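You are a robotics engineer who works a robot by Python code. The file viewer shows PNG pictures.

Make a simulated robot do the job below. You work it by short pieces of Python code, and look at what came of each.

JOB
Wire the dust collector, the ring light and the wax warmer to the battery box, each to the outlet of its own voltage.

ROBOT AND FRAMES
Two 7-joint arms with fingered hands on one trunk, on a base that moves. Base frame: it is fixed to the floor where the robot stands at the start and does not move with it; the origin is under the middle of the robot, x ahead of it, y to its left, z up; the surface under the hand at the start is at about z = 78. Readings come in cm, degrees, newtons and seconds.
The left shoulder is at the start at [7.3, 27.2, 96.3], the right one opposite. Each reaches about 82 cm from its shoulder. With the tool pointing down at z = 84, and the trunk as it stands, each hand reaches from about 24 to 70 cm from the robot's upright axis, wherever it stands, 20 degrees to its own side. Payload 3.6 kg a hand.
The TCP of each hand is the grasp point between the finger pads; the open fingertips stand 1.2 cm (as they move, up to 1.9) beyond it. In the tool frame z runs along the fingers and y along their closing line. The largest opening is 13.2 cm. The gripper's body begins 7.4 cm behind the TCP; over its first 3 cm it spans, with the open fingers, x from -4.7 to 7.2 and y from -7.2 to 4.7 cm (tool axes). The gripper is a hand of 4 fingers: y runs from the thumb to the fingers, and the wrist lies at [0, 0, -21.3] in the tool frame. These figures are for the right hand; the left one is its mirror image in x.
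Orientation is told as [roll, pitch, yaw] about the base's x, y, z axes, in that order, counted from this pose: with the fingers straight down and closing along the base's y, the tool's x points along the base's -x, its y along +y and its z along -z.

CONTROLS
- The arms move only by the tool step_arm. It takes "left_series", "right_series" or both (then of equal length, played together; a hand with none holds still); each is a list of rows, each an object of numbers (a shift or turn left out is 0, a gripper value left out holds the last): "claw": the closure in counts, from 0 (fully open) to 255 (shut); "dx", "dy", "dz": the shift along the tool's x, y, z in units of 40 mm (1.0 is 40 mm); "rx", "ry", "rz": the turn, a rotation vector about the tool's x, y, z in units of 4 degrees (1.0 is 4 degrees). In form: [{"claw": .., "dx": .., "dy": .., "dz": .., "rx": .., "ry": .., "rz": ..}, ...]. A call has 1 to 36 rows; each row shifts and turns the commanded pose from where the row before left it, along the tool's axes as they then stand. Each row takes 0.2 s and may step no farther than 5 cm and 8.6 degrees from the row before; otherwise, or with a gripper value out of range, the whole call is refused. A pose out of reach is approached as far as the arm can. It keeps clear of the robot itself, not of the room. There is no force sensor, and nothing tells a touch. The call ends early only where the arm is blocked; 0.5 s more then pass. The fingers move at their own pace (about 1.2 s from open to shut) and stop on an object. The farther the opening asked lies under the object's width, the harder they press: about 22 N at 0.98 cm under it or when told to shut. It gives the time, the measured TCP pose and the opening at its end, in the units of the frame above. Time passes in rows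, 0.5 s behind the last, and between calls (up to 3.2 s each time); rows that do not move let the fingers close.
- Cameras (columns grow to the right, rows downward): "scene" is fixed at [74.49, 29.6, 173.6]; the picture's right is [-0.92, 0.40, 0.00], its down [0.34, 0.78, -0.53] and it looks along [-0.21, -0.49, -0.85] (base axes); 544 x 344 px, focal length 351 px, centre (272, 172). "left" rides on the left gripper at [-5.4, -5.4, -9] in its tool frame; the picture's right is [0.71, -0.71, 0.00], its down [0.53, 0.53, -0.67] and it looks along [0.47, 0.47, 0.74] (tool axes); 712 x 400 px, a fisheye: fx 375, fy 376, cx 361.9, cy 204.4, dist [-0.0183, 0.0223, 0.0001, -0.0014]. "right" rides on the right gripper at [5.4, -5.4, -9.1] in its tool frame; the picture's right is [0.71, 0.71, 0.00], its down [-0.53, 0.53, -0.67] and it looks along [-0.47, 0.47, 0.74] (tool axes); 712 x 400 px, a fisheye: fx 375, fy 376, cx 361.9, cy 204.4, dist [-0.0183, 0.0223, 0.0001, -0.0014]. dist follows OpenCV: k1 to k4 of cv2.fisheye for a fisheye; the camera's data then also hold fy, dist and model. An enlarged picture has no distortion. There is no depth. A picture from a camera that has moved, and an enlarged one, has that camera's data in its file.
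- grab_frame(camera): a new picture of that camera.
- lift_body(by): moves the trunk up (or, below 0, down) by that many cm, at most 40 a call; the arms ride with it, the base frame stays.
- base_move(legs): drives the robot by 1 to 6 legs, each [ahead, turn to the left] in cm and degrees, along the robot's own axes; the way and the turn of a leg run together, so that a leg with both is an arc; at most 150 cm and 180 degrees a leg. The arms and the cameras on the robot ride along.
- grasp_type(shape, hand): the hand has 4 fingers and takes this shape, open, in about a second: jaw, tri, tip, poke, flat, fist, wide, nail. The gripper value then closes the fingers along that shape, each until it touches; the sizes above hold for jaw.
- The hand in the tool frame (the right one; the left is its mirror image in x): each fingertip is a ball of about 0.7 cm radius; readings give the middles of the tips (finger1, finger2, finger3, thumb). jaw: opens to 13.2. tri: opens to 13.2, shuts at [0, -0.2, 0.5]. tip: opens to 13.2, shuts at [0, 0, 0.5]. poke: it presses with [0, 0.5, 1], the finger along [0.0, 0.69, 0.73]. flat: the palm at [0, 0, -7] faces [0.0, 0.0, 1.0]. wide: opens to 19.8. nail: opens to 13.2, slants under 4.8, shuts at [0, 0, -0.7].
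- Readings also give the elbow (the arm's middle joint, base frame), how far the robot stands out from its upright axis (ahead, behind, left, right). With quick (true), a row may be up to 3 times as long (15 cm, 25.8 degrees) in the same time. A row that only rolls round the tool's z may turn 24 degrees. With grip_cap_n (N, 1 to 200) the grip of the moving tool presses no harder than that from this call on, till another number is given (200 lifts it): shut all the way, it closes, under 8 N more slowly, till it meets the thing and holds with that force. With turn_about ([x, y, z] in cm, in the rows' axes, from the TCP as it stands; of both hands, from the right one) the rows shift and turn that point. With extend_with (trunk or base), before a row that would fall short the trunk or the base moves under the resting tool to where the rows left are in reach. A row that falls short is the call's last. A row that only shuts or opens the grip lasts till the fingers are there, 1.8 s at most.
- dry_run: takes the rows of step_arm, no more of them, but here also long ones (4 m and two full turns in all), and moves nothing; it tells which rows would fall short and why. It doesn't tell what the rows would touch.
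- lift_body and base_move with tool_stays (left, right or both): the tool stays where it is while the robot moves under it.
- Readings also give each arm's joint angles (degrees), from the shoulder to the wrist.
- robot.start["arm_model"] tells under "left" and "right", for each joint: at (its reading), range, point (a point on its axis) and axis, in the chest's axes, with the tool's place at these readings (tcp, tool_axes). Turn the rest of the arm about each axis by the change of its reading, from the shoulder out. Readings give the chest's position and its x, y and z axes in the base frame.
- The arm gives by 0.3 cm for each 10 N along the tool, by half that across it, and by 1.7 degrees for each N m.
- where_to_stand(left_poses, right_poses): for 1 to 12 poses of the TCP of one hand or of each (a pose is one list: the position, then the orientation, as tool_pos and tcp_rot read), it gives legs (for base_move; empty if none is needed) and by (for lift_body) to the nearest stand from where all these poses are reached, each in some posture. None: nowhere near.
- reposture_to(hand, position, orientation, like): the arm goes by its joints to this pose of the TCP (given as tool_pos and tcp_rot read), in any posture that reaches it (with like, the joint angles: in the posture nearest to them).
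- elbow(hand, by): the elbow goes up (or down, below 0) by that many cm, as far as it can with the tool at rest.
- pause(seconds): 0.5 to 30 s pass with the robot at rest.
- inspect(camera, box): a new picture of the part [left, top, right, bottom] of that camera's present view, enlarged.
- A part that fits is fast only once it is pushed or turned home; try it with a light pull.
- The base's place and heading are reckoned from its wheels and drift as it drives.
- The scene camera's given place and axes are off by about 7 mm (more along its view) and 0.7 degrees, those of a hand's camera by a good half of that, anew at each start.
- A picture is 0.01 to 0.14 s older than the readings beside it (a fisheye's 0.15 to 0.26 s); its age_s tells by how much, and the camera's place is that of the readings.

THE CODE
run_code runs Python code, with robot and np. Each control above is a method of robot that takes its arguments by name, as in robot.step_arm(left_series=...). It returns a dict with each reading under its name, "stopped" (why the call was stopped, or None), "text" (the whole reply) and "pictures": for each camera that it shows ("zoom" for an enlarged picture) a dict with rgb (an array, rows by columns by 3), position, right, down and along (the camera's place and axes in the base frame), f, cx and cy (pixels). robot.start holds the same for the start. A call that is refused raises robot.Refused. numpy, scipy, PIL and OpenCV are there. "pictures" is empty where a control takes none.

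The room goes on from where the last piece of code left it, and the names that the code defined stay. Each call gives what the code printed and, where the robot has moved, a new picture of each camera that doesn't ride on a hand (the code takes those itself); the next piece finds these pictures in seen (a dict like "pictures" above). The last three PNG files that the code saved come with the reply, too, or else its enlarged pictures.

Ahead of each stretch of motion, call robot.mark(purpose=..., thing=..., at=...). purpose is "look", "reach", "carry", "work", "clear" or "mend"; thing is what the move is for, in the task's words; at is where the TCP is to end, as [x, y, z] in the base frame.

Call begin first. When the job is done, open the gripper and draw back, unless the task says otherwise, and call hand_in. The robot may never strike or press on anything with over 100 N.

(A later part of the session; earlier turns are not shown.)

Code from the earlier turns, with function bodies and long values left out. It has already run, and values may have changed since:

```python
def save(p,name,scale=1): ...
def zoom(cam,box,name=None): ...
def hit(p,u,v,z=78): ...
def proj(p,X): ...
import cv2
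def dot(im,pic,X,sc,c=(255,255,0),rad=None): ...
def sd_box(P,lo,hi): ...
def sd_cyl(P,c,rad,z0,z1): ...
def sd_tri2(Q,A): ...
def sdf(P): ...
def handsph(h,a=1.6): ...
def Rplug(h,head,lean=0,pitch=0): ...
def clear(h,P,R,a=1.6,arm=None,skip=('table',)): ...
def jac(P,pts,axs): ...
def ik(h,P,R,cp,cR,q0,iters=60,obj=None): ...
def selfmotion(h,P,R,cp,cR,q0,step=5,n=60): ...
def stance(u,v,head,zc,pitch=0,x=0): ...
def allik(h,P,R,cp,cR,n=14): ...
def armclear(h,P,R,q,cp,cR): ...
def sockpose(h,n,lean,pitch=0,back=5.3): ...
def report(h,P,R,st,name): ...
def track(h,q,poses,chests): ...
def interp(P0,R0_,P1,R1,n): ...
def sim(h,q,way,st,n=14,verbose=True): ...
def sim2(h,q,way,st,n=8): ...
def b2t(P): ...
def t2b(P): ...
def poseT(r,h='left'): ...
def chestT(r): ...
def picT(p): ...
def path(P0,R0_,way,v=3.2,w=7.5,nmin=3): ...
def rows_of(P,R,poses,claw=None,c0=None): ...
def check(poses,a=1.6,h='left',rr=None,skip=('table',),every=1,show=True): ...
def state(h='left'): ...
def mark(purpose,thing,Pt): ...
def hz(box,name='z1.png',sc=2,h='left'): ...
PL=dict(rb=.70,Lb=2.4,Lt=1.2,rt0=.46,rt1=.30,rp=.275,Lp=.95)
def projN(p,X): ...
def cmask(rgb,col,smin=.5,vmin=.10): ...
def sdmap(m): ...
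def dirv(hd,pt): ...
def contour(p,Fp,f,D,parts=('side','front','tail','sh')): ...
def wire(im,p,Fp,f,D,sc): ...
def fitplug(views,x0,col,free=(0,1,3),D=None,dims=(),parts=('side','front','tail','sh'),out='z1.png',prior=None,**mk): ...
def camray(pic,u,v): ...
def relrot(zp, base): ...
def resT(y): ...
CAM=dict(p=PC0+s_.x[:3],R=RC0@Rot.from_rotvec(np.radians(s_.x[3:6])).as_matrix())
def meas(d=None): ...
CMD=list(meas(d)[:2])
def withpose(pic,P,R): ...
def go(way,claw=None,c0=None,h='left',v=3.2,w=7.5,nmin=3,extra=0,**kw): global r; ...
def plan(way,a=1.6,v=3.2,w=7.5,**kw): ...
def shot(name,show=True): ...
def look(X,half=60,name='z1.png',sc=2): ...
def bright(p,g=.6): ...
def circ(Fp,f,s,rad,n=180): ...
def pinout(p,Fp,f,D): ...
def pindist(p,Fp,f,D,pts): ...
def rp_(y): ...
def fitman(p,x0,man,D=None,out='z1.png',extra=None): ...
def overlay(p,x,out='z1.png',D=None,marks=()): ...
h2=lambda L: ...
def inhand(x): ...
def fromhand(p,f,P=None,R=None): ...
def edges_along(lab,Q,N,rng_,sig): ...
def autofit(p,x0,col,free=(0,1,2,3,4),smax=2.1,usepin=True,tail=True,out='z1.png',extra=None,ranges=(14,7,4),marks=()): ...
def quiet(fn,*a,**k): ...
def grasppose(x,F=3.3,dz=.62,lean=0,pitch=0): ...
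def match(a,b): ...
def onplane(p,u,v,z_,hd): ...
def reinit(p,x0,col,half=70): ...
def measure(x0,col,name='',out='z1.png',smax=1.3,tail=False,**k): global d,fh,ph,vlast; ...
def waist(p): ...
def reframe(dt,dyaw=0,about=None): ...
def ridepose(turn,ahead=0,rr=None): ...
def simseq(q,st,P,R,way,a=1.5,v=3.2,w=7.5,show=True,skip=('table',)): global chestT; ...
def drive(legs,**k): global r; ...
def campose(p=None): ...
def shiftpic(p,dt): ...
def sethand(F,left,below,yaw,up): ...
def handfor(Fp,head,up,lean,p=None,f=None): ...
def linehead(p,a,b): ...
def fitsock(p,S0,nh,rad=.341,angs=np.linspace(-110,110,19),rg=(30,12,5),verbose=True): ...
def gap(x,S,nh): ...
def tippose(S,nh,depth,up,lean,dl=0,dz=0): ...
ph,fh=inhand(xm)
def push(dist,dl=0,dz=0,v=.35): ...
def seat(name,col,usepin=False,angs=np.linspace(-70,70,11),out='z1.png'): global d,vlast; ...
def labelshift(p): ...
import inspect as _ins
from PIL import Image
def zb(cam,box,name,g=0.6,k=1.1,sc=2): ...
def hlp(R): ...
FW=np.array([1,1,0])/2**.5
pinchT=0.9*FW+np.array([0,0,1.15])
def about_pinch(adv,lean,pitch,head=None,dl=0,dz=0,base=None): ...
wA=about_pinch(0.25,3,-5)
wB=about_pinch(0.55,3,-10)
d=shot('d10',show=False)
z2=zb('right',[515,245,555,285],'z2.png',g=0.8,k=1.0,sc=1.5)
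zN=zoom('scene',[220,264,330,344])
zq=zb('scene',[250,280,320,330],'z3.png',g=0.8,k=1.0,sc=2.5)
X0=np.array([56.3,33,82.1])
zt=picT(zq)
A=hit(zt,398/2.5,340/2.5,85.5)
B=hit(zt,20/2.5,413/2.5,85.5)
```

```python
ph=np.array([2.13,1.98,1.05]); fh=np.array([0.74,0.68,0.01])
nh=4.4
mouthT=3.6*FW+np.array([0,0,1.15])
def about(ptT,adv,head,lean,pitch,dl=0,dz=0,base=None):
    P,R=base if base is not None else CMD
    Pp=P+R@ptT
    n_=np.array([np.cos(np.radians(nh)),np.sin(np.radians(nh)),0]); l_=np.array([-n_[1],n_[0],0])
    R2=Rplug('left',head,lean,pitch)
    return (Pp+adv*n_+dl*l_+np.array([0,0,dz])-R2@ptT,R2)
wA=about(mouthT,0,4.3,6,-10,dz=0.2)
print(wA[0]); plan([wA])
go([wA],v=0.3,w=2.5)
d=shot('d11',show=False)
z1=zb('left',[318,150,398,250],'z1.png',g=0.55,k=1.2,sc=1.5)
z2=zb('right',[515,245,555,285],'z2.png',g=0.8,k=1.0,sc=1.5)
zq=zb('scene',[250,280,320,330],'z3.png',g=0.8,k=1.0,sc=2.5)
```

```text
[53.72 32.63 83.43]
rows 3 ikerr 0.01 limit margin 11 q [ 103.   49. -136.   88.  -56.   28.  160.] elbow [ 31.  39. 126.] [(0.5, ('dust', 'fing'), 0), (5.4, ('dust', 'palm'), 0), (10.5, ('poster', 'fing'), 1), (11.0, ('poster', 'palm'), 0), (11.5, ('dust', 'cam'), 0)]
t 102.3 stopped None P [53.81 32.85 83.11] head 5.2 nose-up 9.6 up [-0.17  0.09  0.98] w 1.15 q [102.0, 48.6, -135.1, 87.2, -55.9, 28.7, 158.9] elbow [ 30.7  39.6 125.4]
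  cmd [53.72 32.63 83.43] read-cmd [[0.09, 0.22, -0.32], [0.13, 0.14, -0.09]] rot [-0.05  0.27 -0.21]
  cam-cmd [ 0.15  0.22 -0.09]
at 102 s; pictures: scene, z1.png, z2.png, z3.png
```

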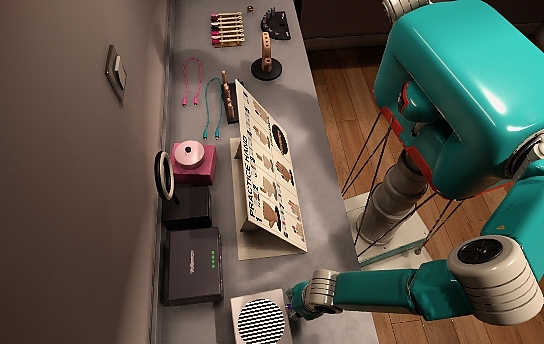

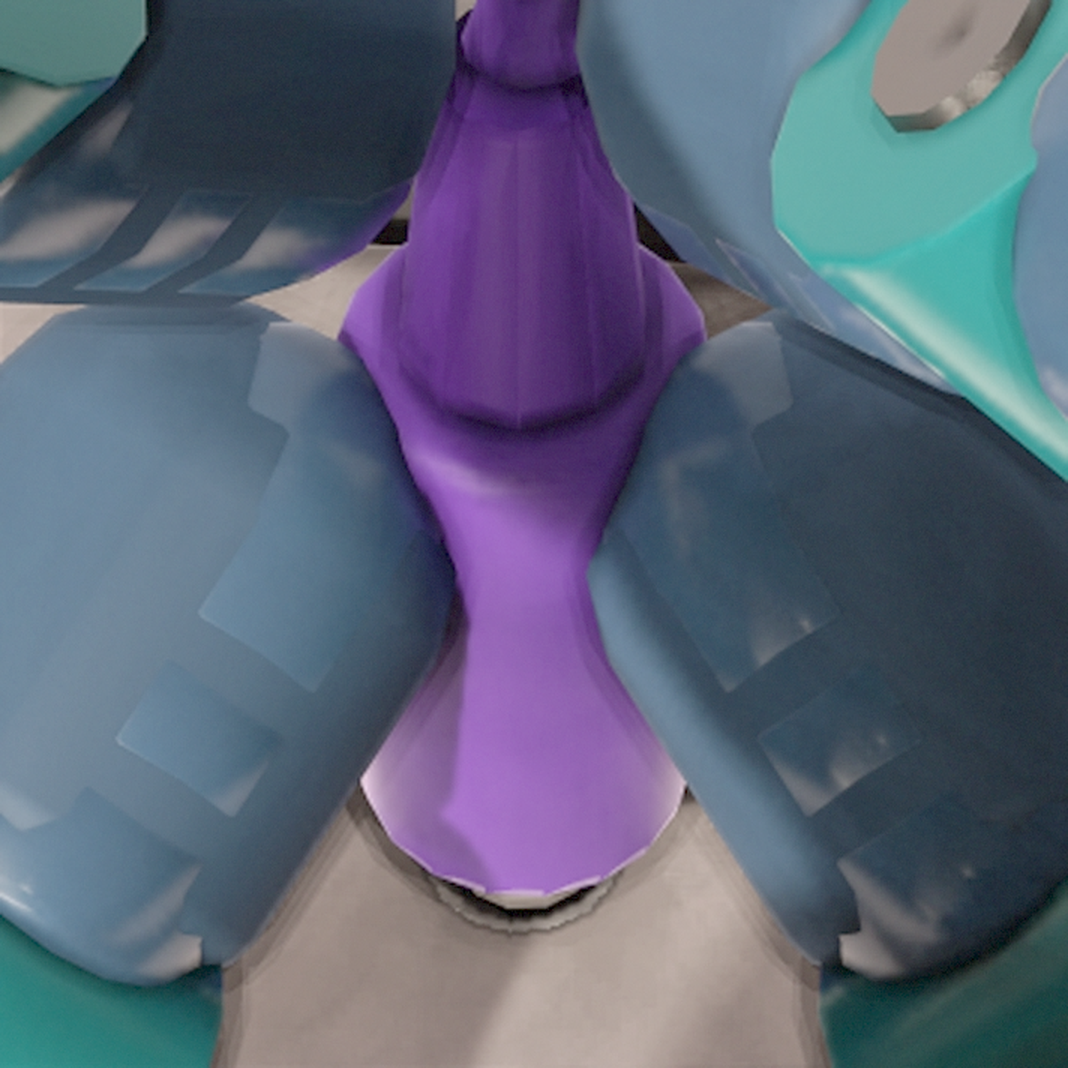

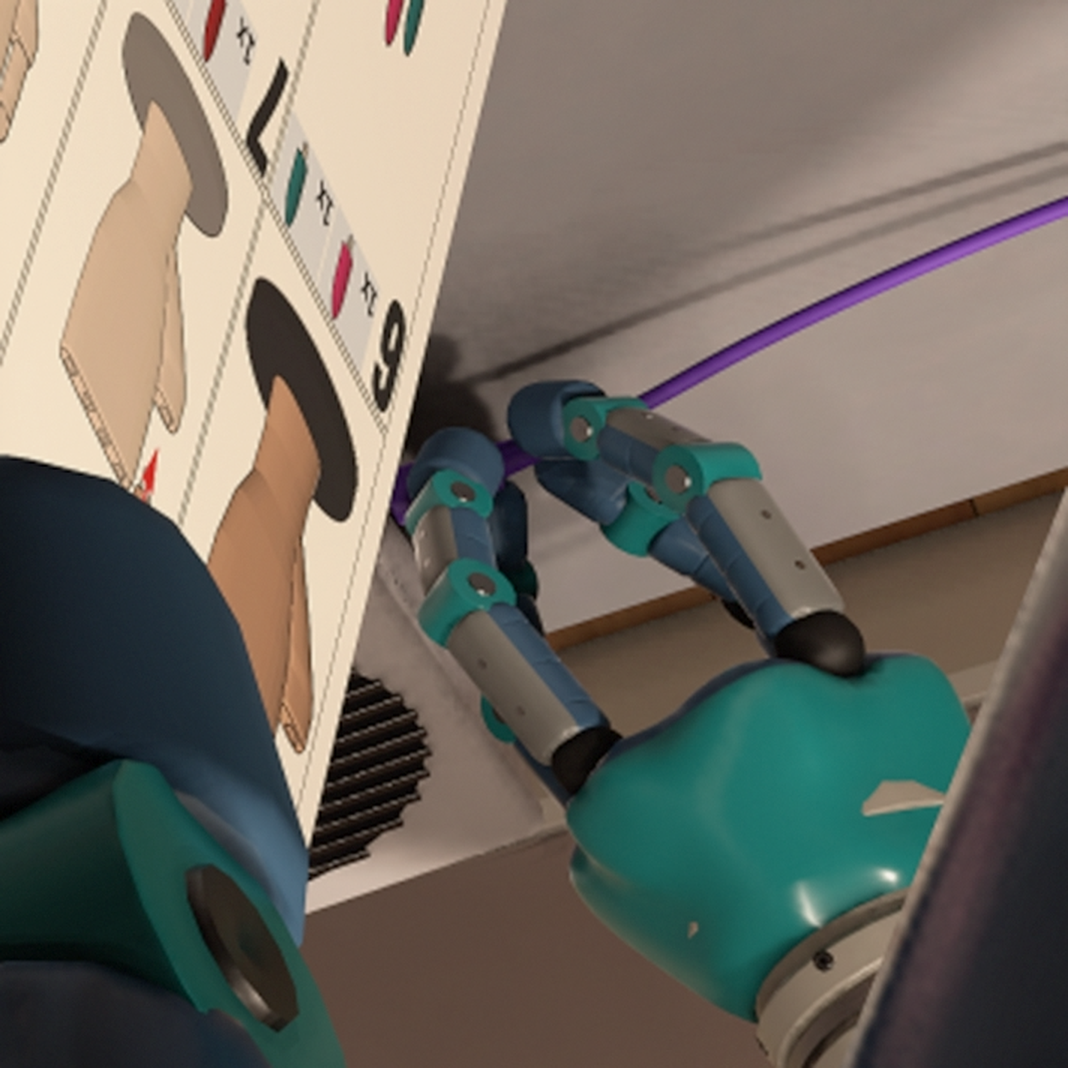

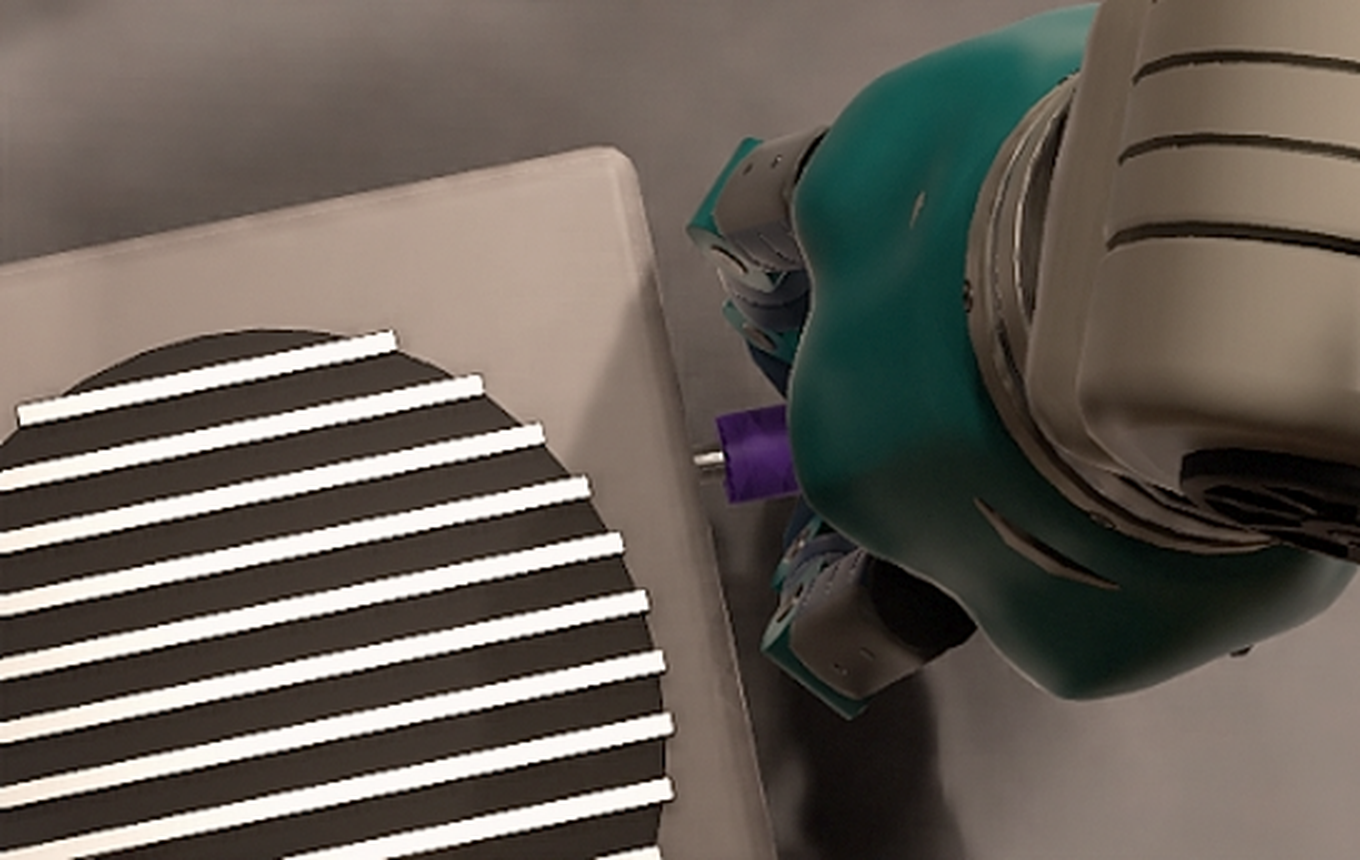

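```python
wA=about(pinchT,0.35,5.3,6,-11.5,dl=-0.08,dz=0.1)
go([wA],v=0.12,w=2.5)
def three(tag):
    global d,z1,z2,zq
    d=shot(tag,show=False)
    z1=zb('left',[318,150,398,250],'z1.png',g=0.55,k=1.2,sc=1.5)
    z2=zb('right',[515,245,555,285],'z2.png',g=0.8,k=1.0,sc=1.5)
    zq=zb('scene',[250,280,320,330],'z3.png',g=0.8,k=1.0,sc=2.5)
three('d12')
```

```text
t 103.8 stopped None P [54.07 32.71 83.26] head 6.3 nose-up 10.5 up [-0.19  0.09  0.98] w 1.13 q [102.6, 48.2, -136.2, 87.8, -56.4, 26.9, 160.9] elbow [ 31.1  39.2 125.5]
  cmd [54.05 32.55 83.5 ] read-cmd [[0.01, 0.16, -0.24], [-0.02, 0.16, -0.17]] rot [-0.16  0.83 -0.3 ]
  cam-cmd [-0.01 -0.02 -0.16]
at 104 s; pictures: scene, z1.png, z2.png, z3.png
```

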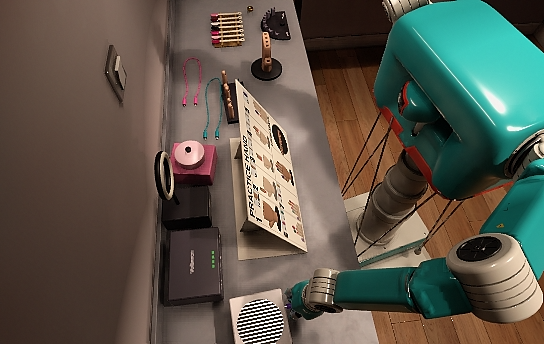

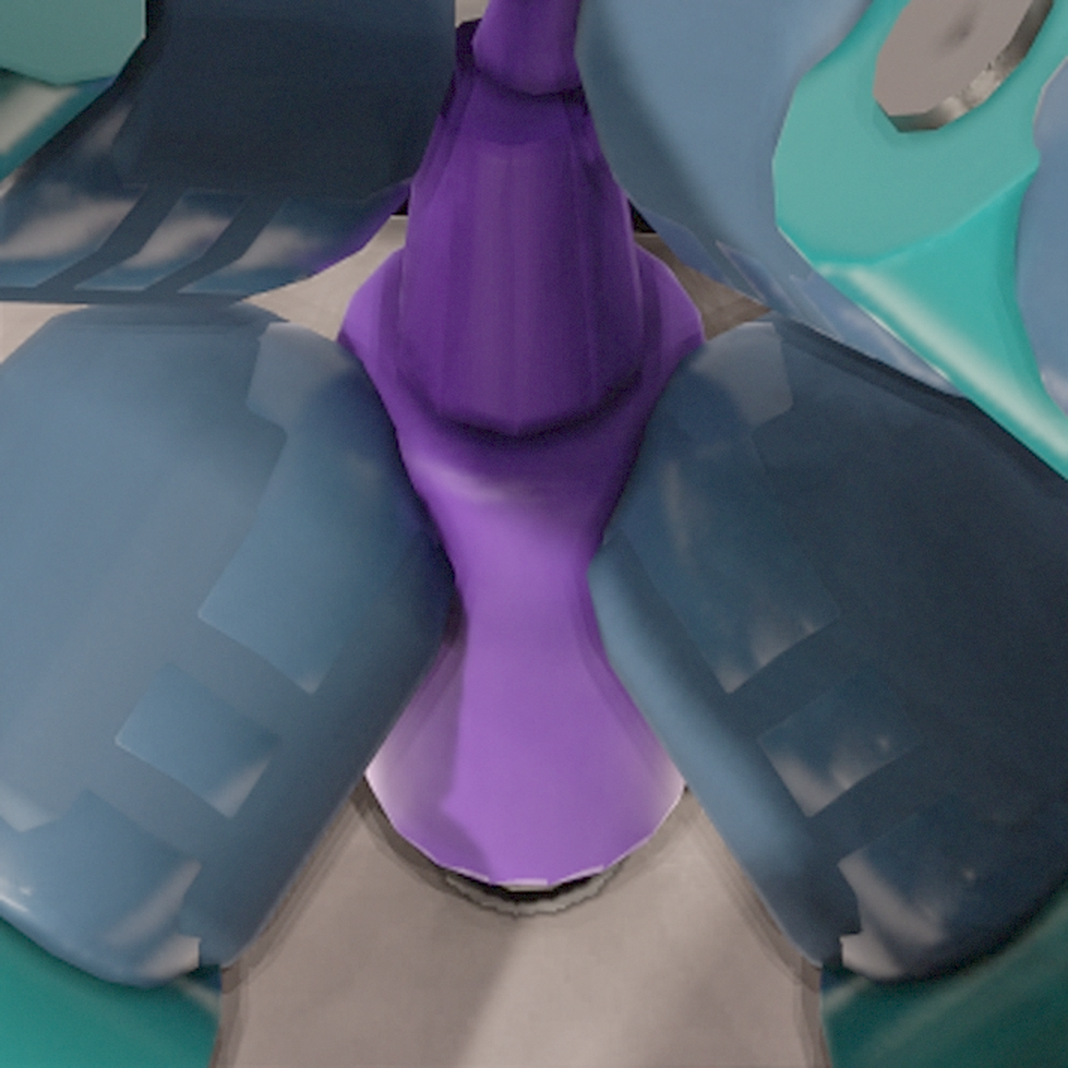

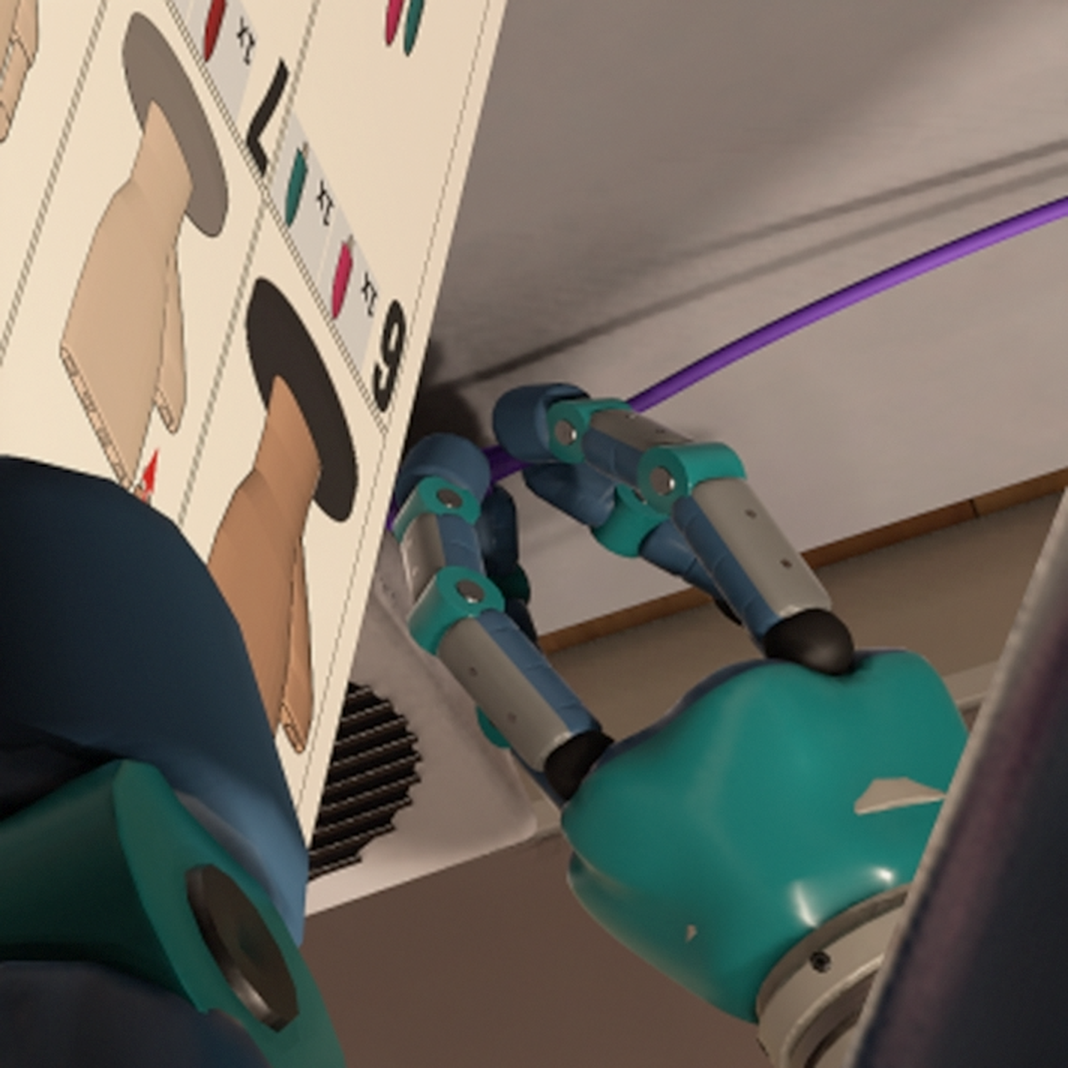

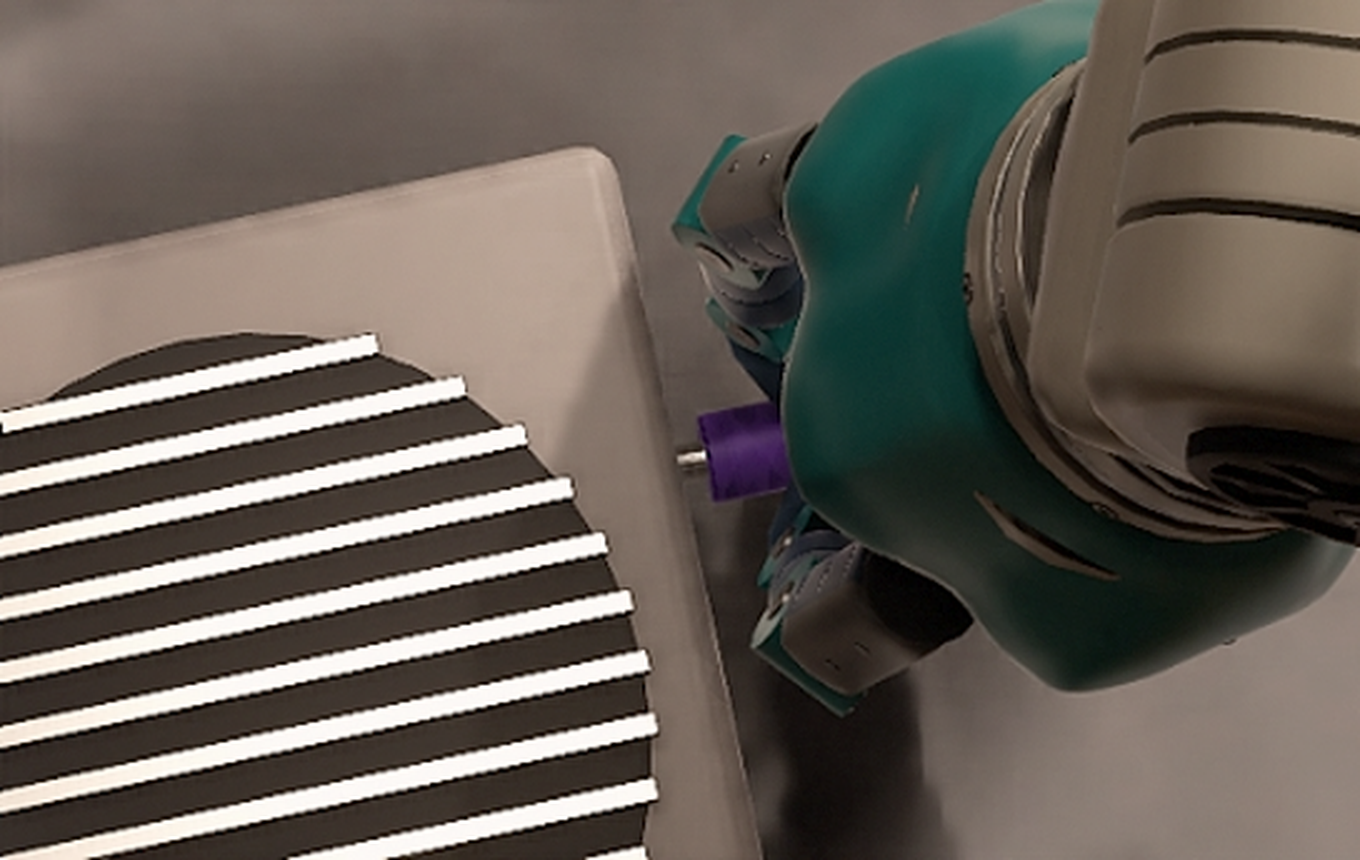

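```python
z1=zb('left',[328,205,388,265],'z1.png',g=0.55,k=1.2,sc=2)
print(z1['f'])
z1b=zb('left',[340,130,380,230],'z2.png',g=0.55,k=1.2,sc=2)
print(z1b['f'],z1b['rgb'].shape)
print(PL, CAM)
```

```text
2656.1
2642.9 (712, 712, 3)
{'rb': 0.6, 'Lb': 2.35, 'Lt': 1.18, 'rt0': 0.41, 'rt1': 0.272, 'rp': np.float64(0.27066474352820674), 'Lp': 0.885, 'Lc': np.float64(0.14220323838442428), 'rq': 0.175} {'p': array([-5.12, -5.26, -8.92]), 'R': array([[ 0.71,  0.52,  0.48],
       [-0.71,  0.53,  0.47],
       [-0.01, -0.67,  0.74]])}
at 104 s; pictures: z1.png, z2.png
```

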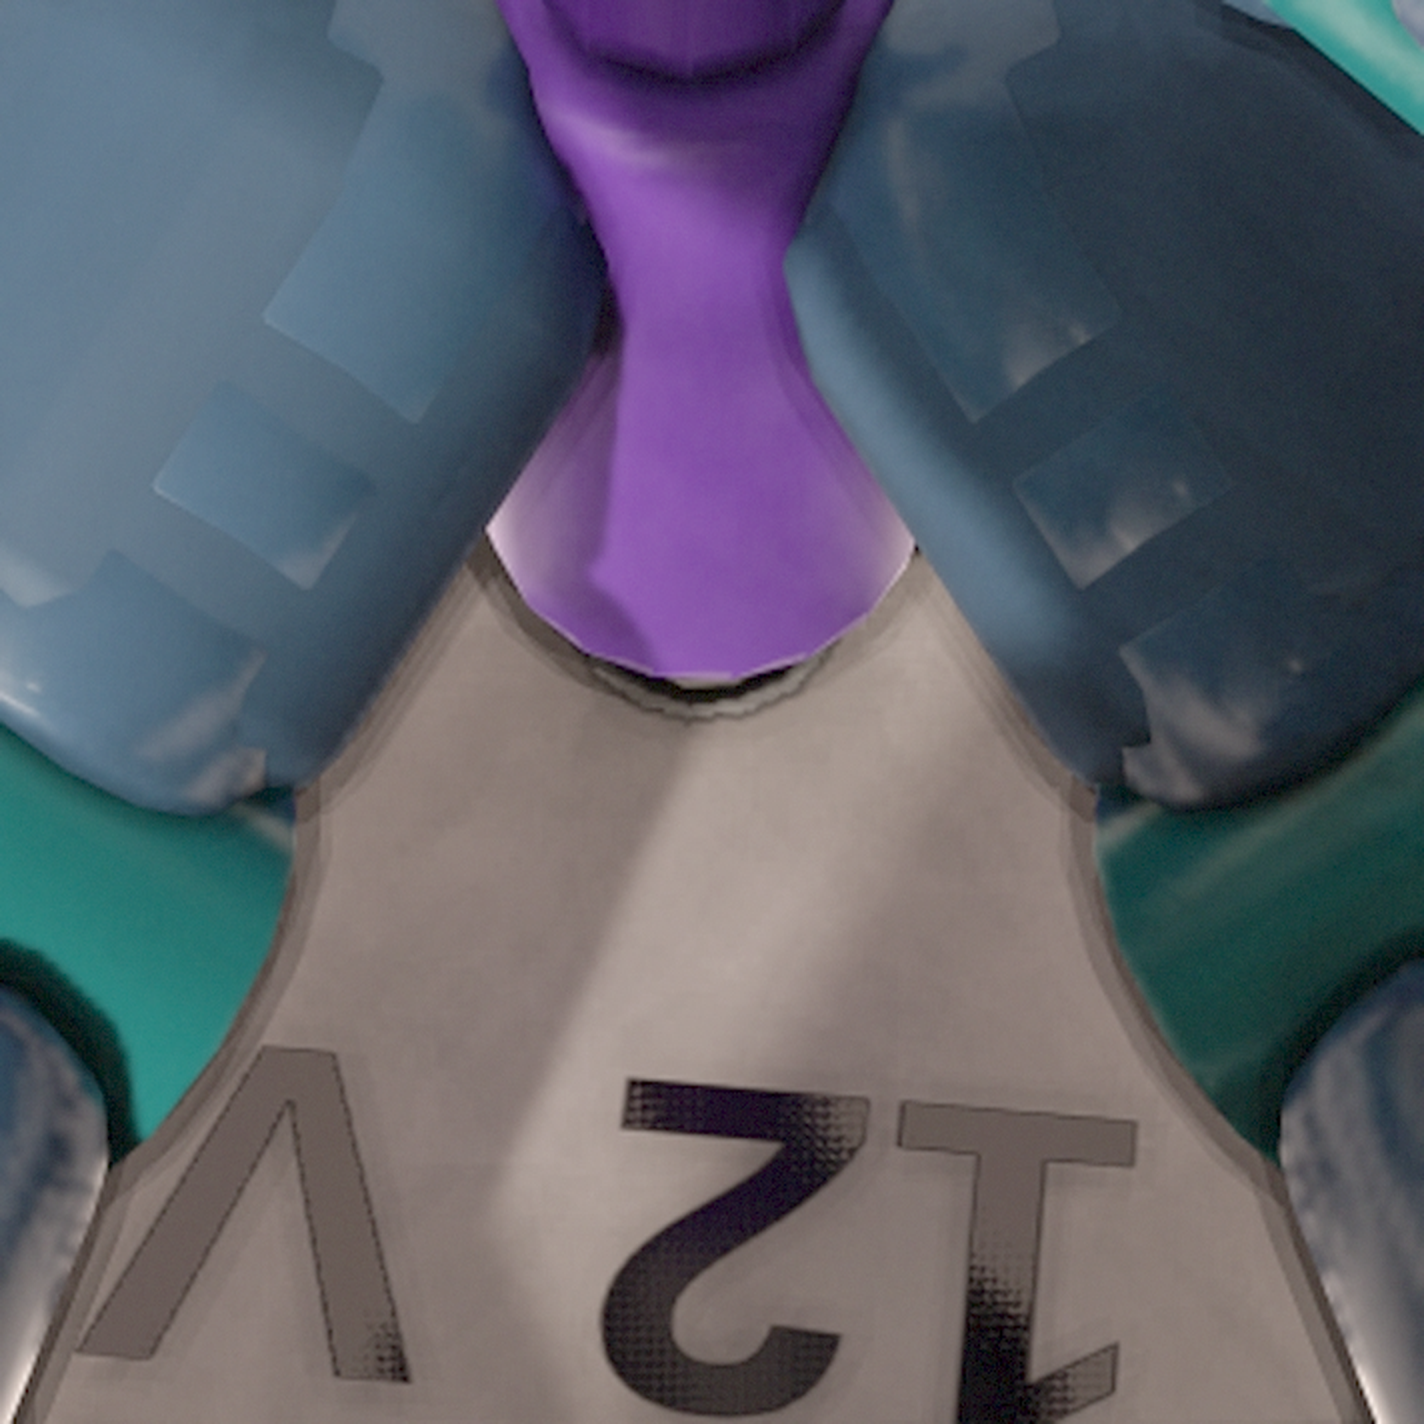

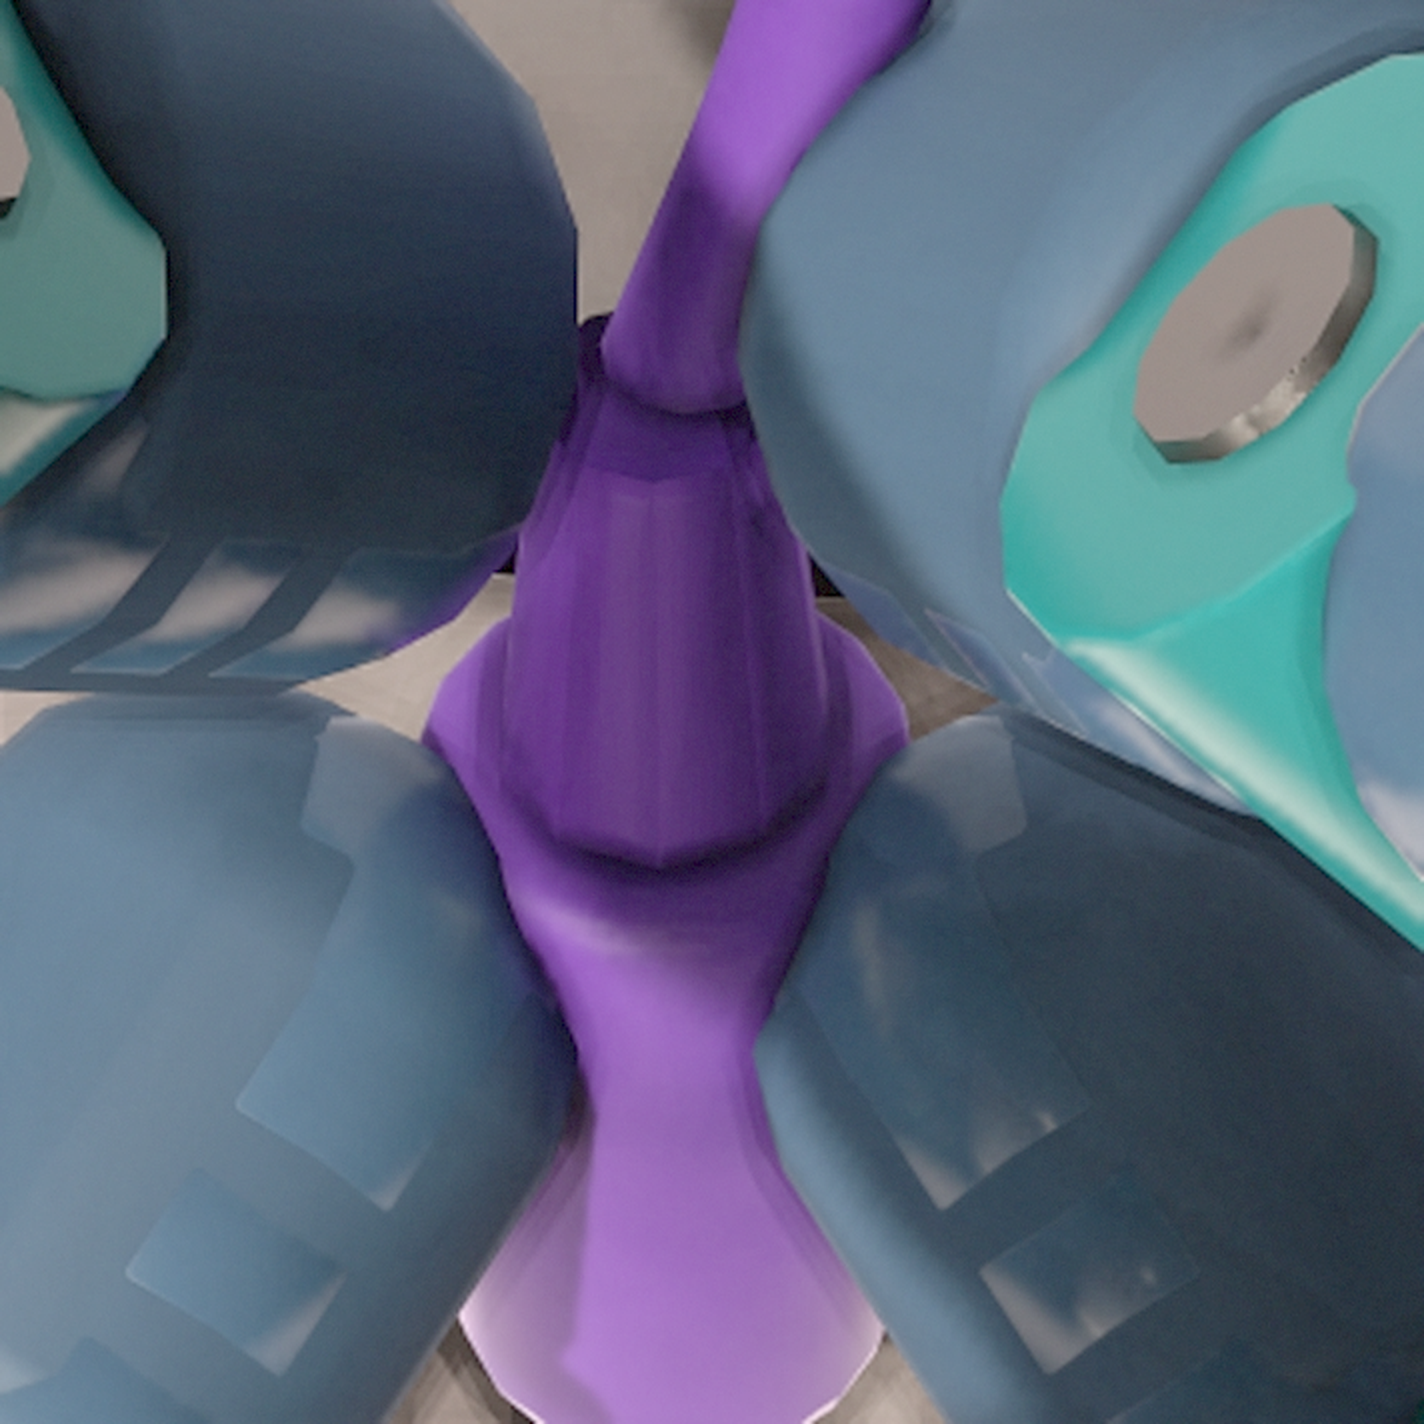

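```python
from scipy.optimize import least_squares
d=shot('d12b',show=False)
Pm,Rm=meas(d)[:2] if isinstance(meas(d),(tuple,list)) else (None,None)
print(Pm,hlp(Rm))
print(d.keys())
def inH(z,pic):
    # zoom picture z -> camera expressed in the hand frame (calibrated mount)
    Rp=np.array([pic['right'],pic['down'],pic['along']]).T
    Rz=np.array([z['right'],z['down'],z['along']]).T
    Rh=CAM['R']@(Rp.T@Rz)
    o=dict(z); o.update(position=CAM['p'],right=Rh[:,0],down=Rh[:,1],along=Rh[:,2]); return o
print(np.array([d['pic']['right'],d['pic']['down'],d['pic']['along']]), d['pic']['position'], z1['position'])
```

```text
cam-cmd [-0.01 -0.02 -0.16]
[54.05 32.65 83.31] [  5.08   6.1  -10.7 ]
dict_keys(['name', 'pic', 'cmd', 'base', 'tips', 'zooms', 'meas', 'v'])
[[ 0.21  0.97 -0.11]
 [ 0.61 -0.04  0.79]
 [ 0.76 -0.23 -0.6 ]] [52.62 17.9  89.91] [52.62 17.9  89.91]
at 104 s; pictures: none, as the robot has not moved
```

```python
def inW(z,pic,P,R):
    o=inH(z,pic)
    o.update(position=P+R@o['position'],right=R@o['right'],down=R@o['down'],along=R@o['along']); return o
def pj(p,X):
    Q=np.atleast_2d(X)-p['position']; zc=Q@p['along']
    return np.stack([p['cx']+p['f']*(Q@p['right'])/zc,p['cy']+p['f']*(Q@p['down'])/zc],1)
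def ring(Fp,f,s_,rad,n=360):
    l_=np.cross([0,0,1],f); l_/=np.linalg.norm(l_); u_=np.cross(f,l_)
    a=np.linspace(0,2*np.pi,n)
    return Fp-s_*f+rad*(np.outer(np.cos(a),l_)+np.outer(np.sin(a),u_))
def fitrims(obs,x0,verbose=True):
    def res(x):
        f=dirv(x[3],x[4]); out=[]
        for p,s_,rad,pts in obs:
            C=pj(p,ring(x[:3],f,s_,rad,1440))*2
            for q_ in pts:
                out.append(np.min(np.linalg.norm(C-np.array(q_),axis=1)))
        return np.array(out)
    s=least_squares(res,x0,x_scale=[.1,.1,.1,2,2],diff_step=None,loss='soft_l1',f_scale=3)
    if verbose: print(s.x,np.round(s.fun,0))
    return s.x
A1=inW(z1,d['pic'],Pm,Rm); A2=inW(z1b,d['pic'],Pm,Rm)
obs=[(A1,0,0.6,[(487,527),(525,600),(590,652),(660,675),(735,675),(810,655),(875,615),(915,545)]),
     (A2,2.35,0.41,[(660,868),(555,832),(765,842),(502,775),(828,775)]),
     (A2,3.53,0.272,[(655,480),(600,314),(590,462),(720,462)])]
x=fitrims(obs,np.array([57.1,33,82.6,5,0]))
def show(p,x,name,rs=((0,.6),(2.35,.6),(2.35,.41),(3.53,.272),(-.885,.27))):
    im=cv2.resize(np.clip((p['rgb']/255.)**.55*255*1.2,0,255).astype(np.uint8),None,fx=2,fy=2,interpolation=cv2.INTER_CUBIC)
    f=dirv(x[3],x[4])
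    for s_,rad in rs:
        cv2.polylines(im,[np.round(pj(p,ring(x[:3],f,s_,rad))*2).astype(np.int32)],True,(255,255,0),1,cv2.LINE_AA)
    Image.fromarray(im).save(name)
show(A2,x,'z1.png')
print((x[:3]-Pm)@Rm@FW, ((x[:3]-Pm)@Rm)[2])
```

```text
[57.12 32.85 82.39  5.07 -0.94] [2. 1. 0. 0. 2. 1. 3. 1. 3. 2. 1. 1. 1. 1. 2. 1. 5.]
2.852978387867642 1.481979864292756
at 104 s; pictures: z1.png
```

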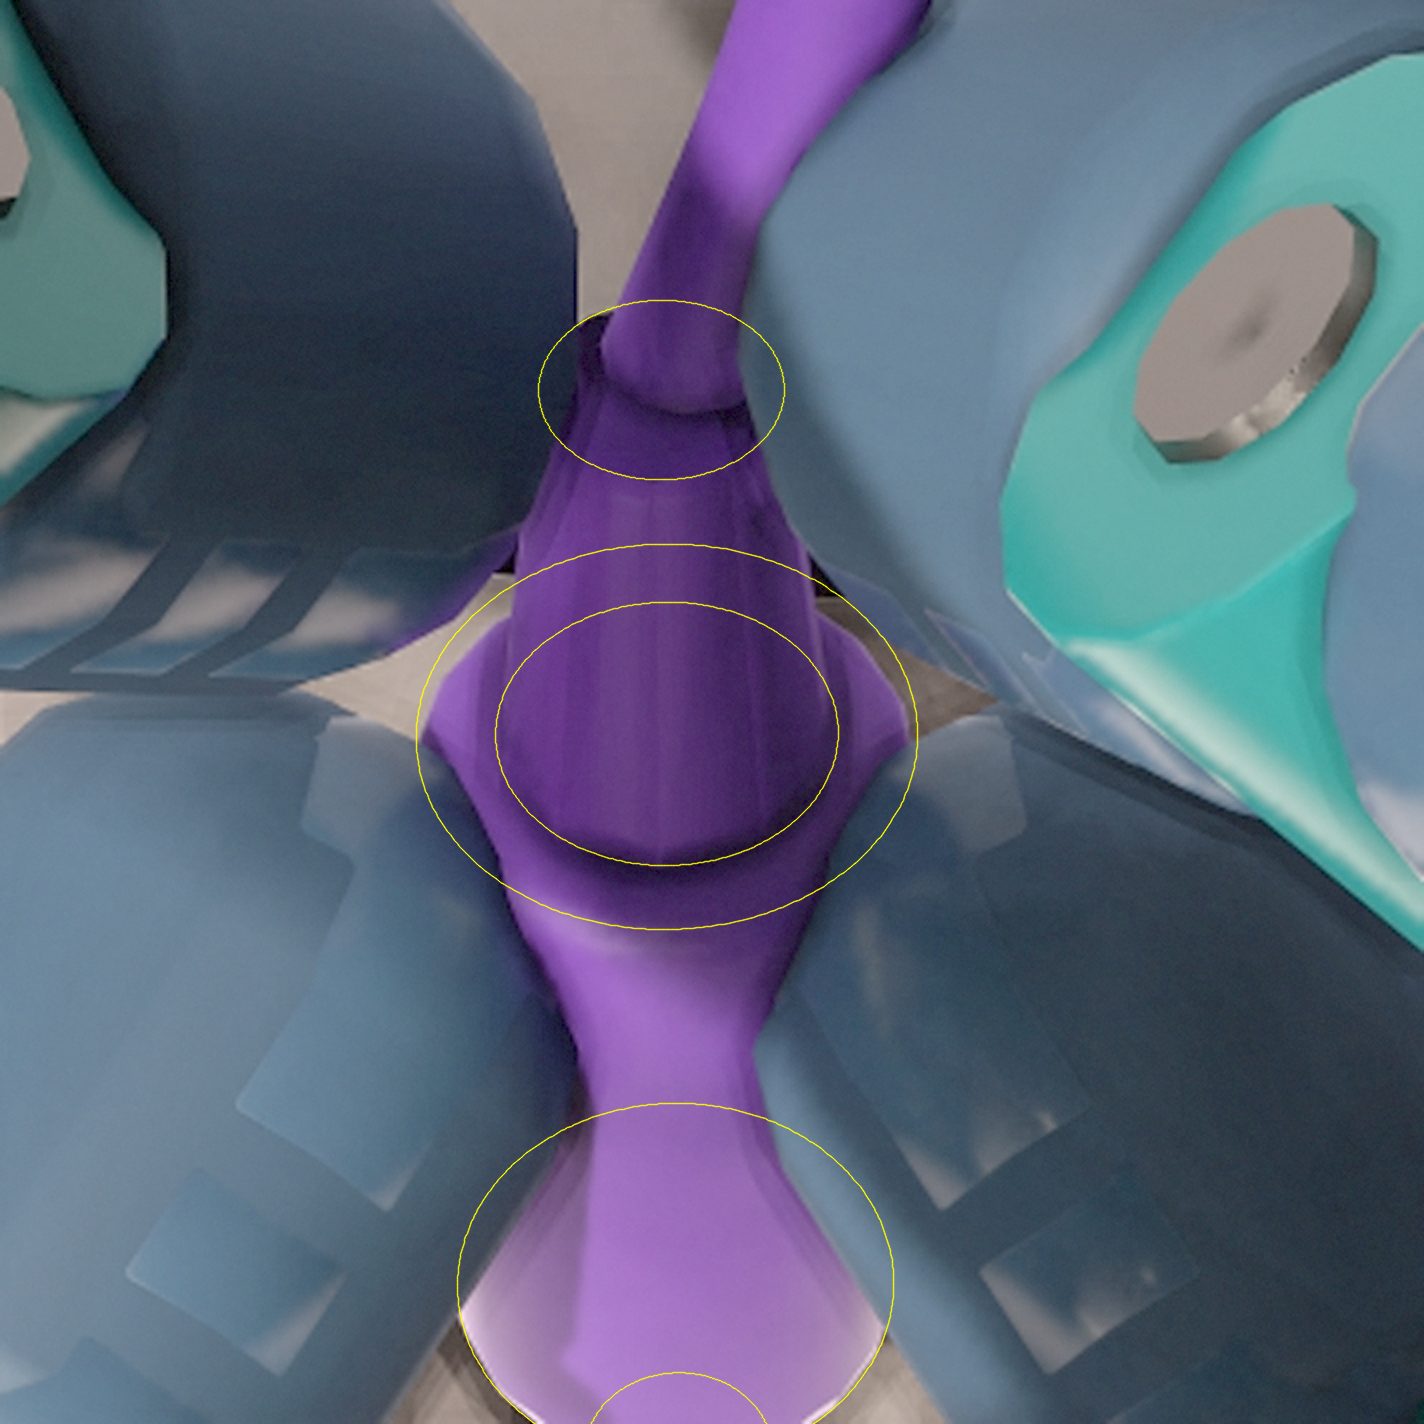

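```python
nh=5.0
mark('work','dust collector plug',CMD[0]-0.4*dirv(nh,0))
go([(CMD[0]-0.4*dirv(nh,0)+np.array([0,0,-0.05]),CMD[1])],v=0.13)
three('d13')
```

```text
t 105.1 stopped None P [53.92 32.88 83.38] head 6.2 nose-up 10.9 up [-0.2   0.09  0.98] w 1.14 q [103.0, 48.4, -136.8, 88.5, -56.8, 26.1, 161.5] elbow [ 31.   39.2 125.8]
  cmd [53.65 32.52 83.45] read-cmd [[0.27, 0.36, -0.07], [0.27, 0.31, -0.09]] rot [-0.12  0.47 -0.23]
  cam-cmd [ 0.28  0.16 -0.12]
at 105 s; pictures: scene, z1.png, z2.png, z3.png
```

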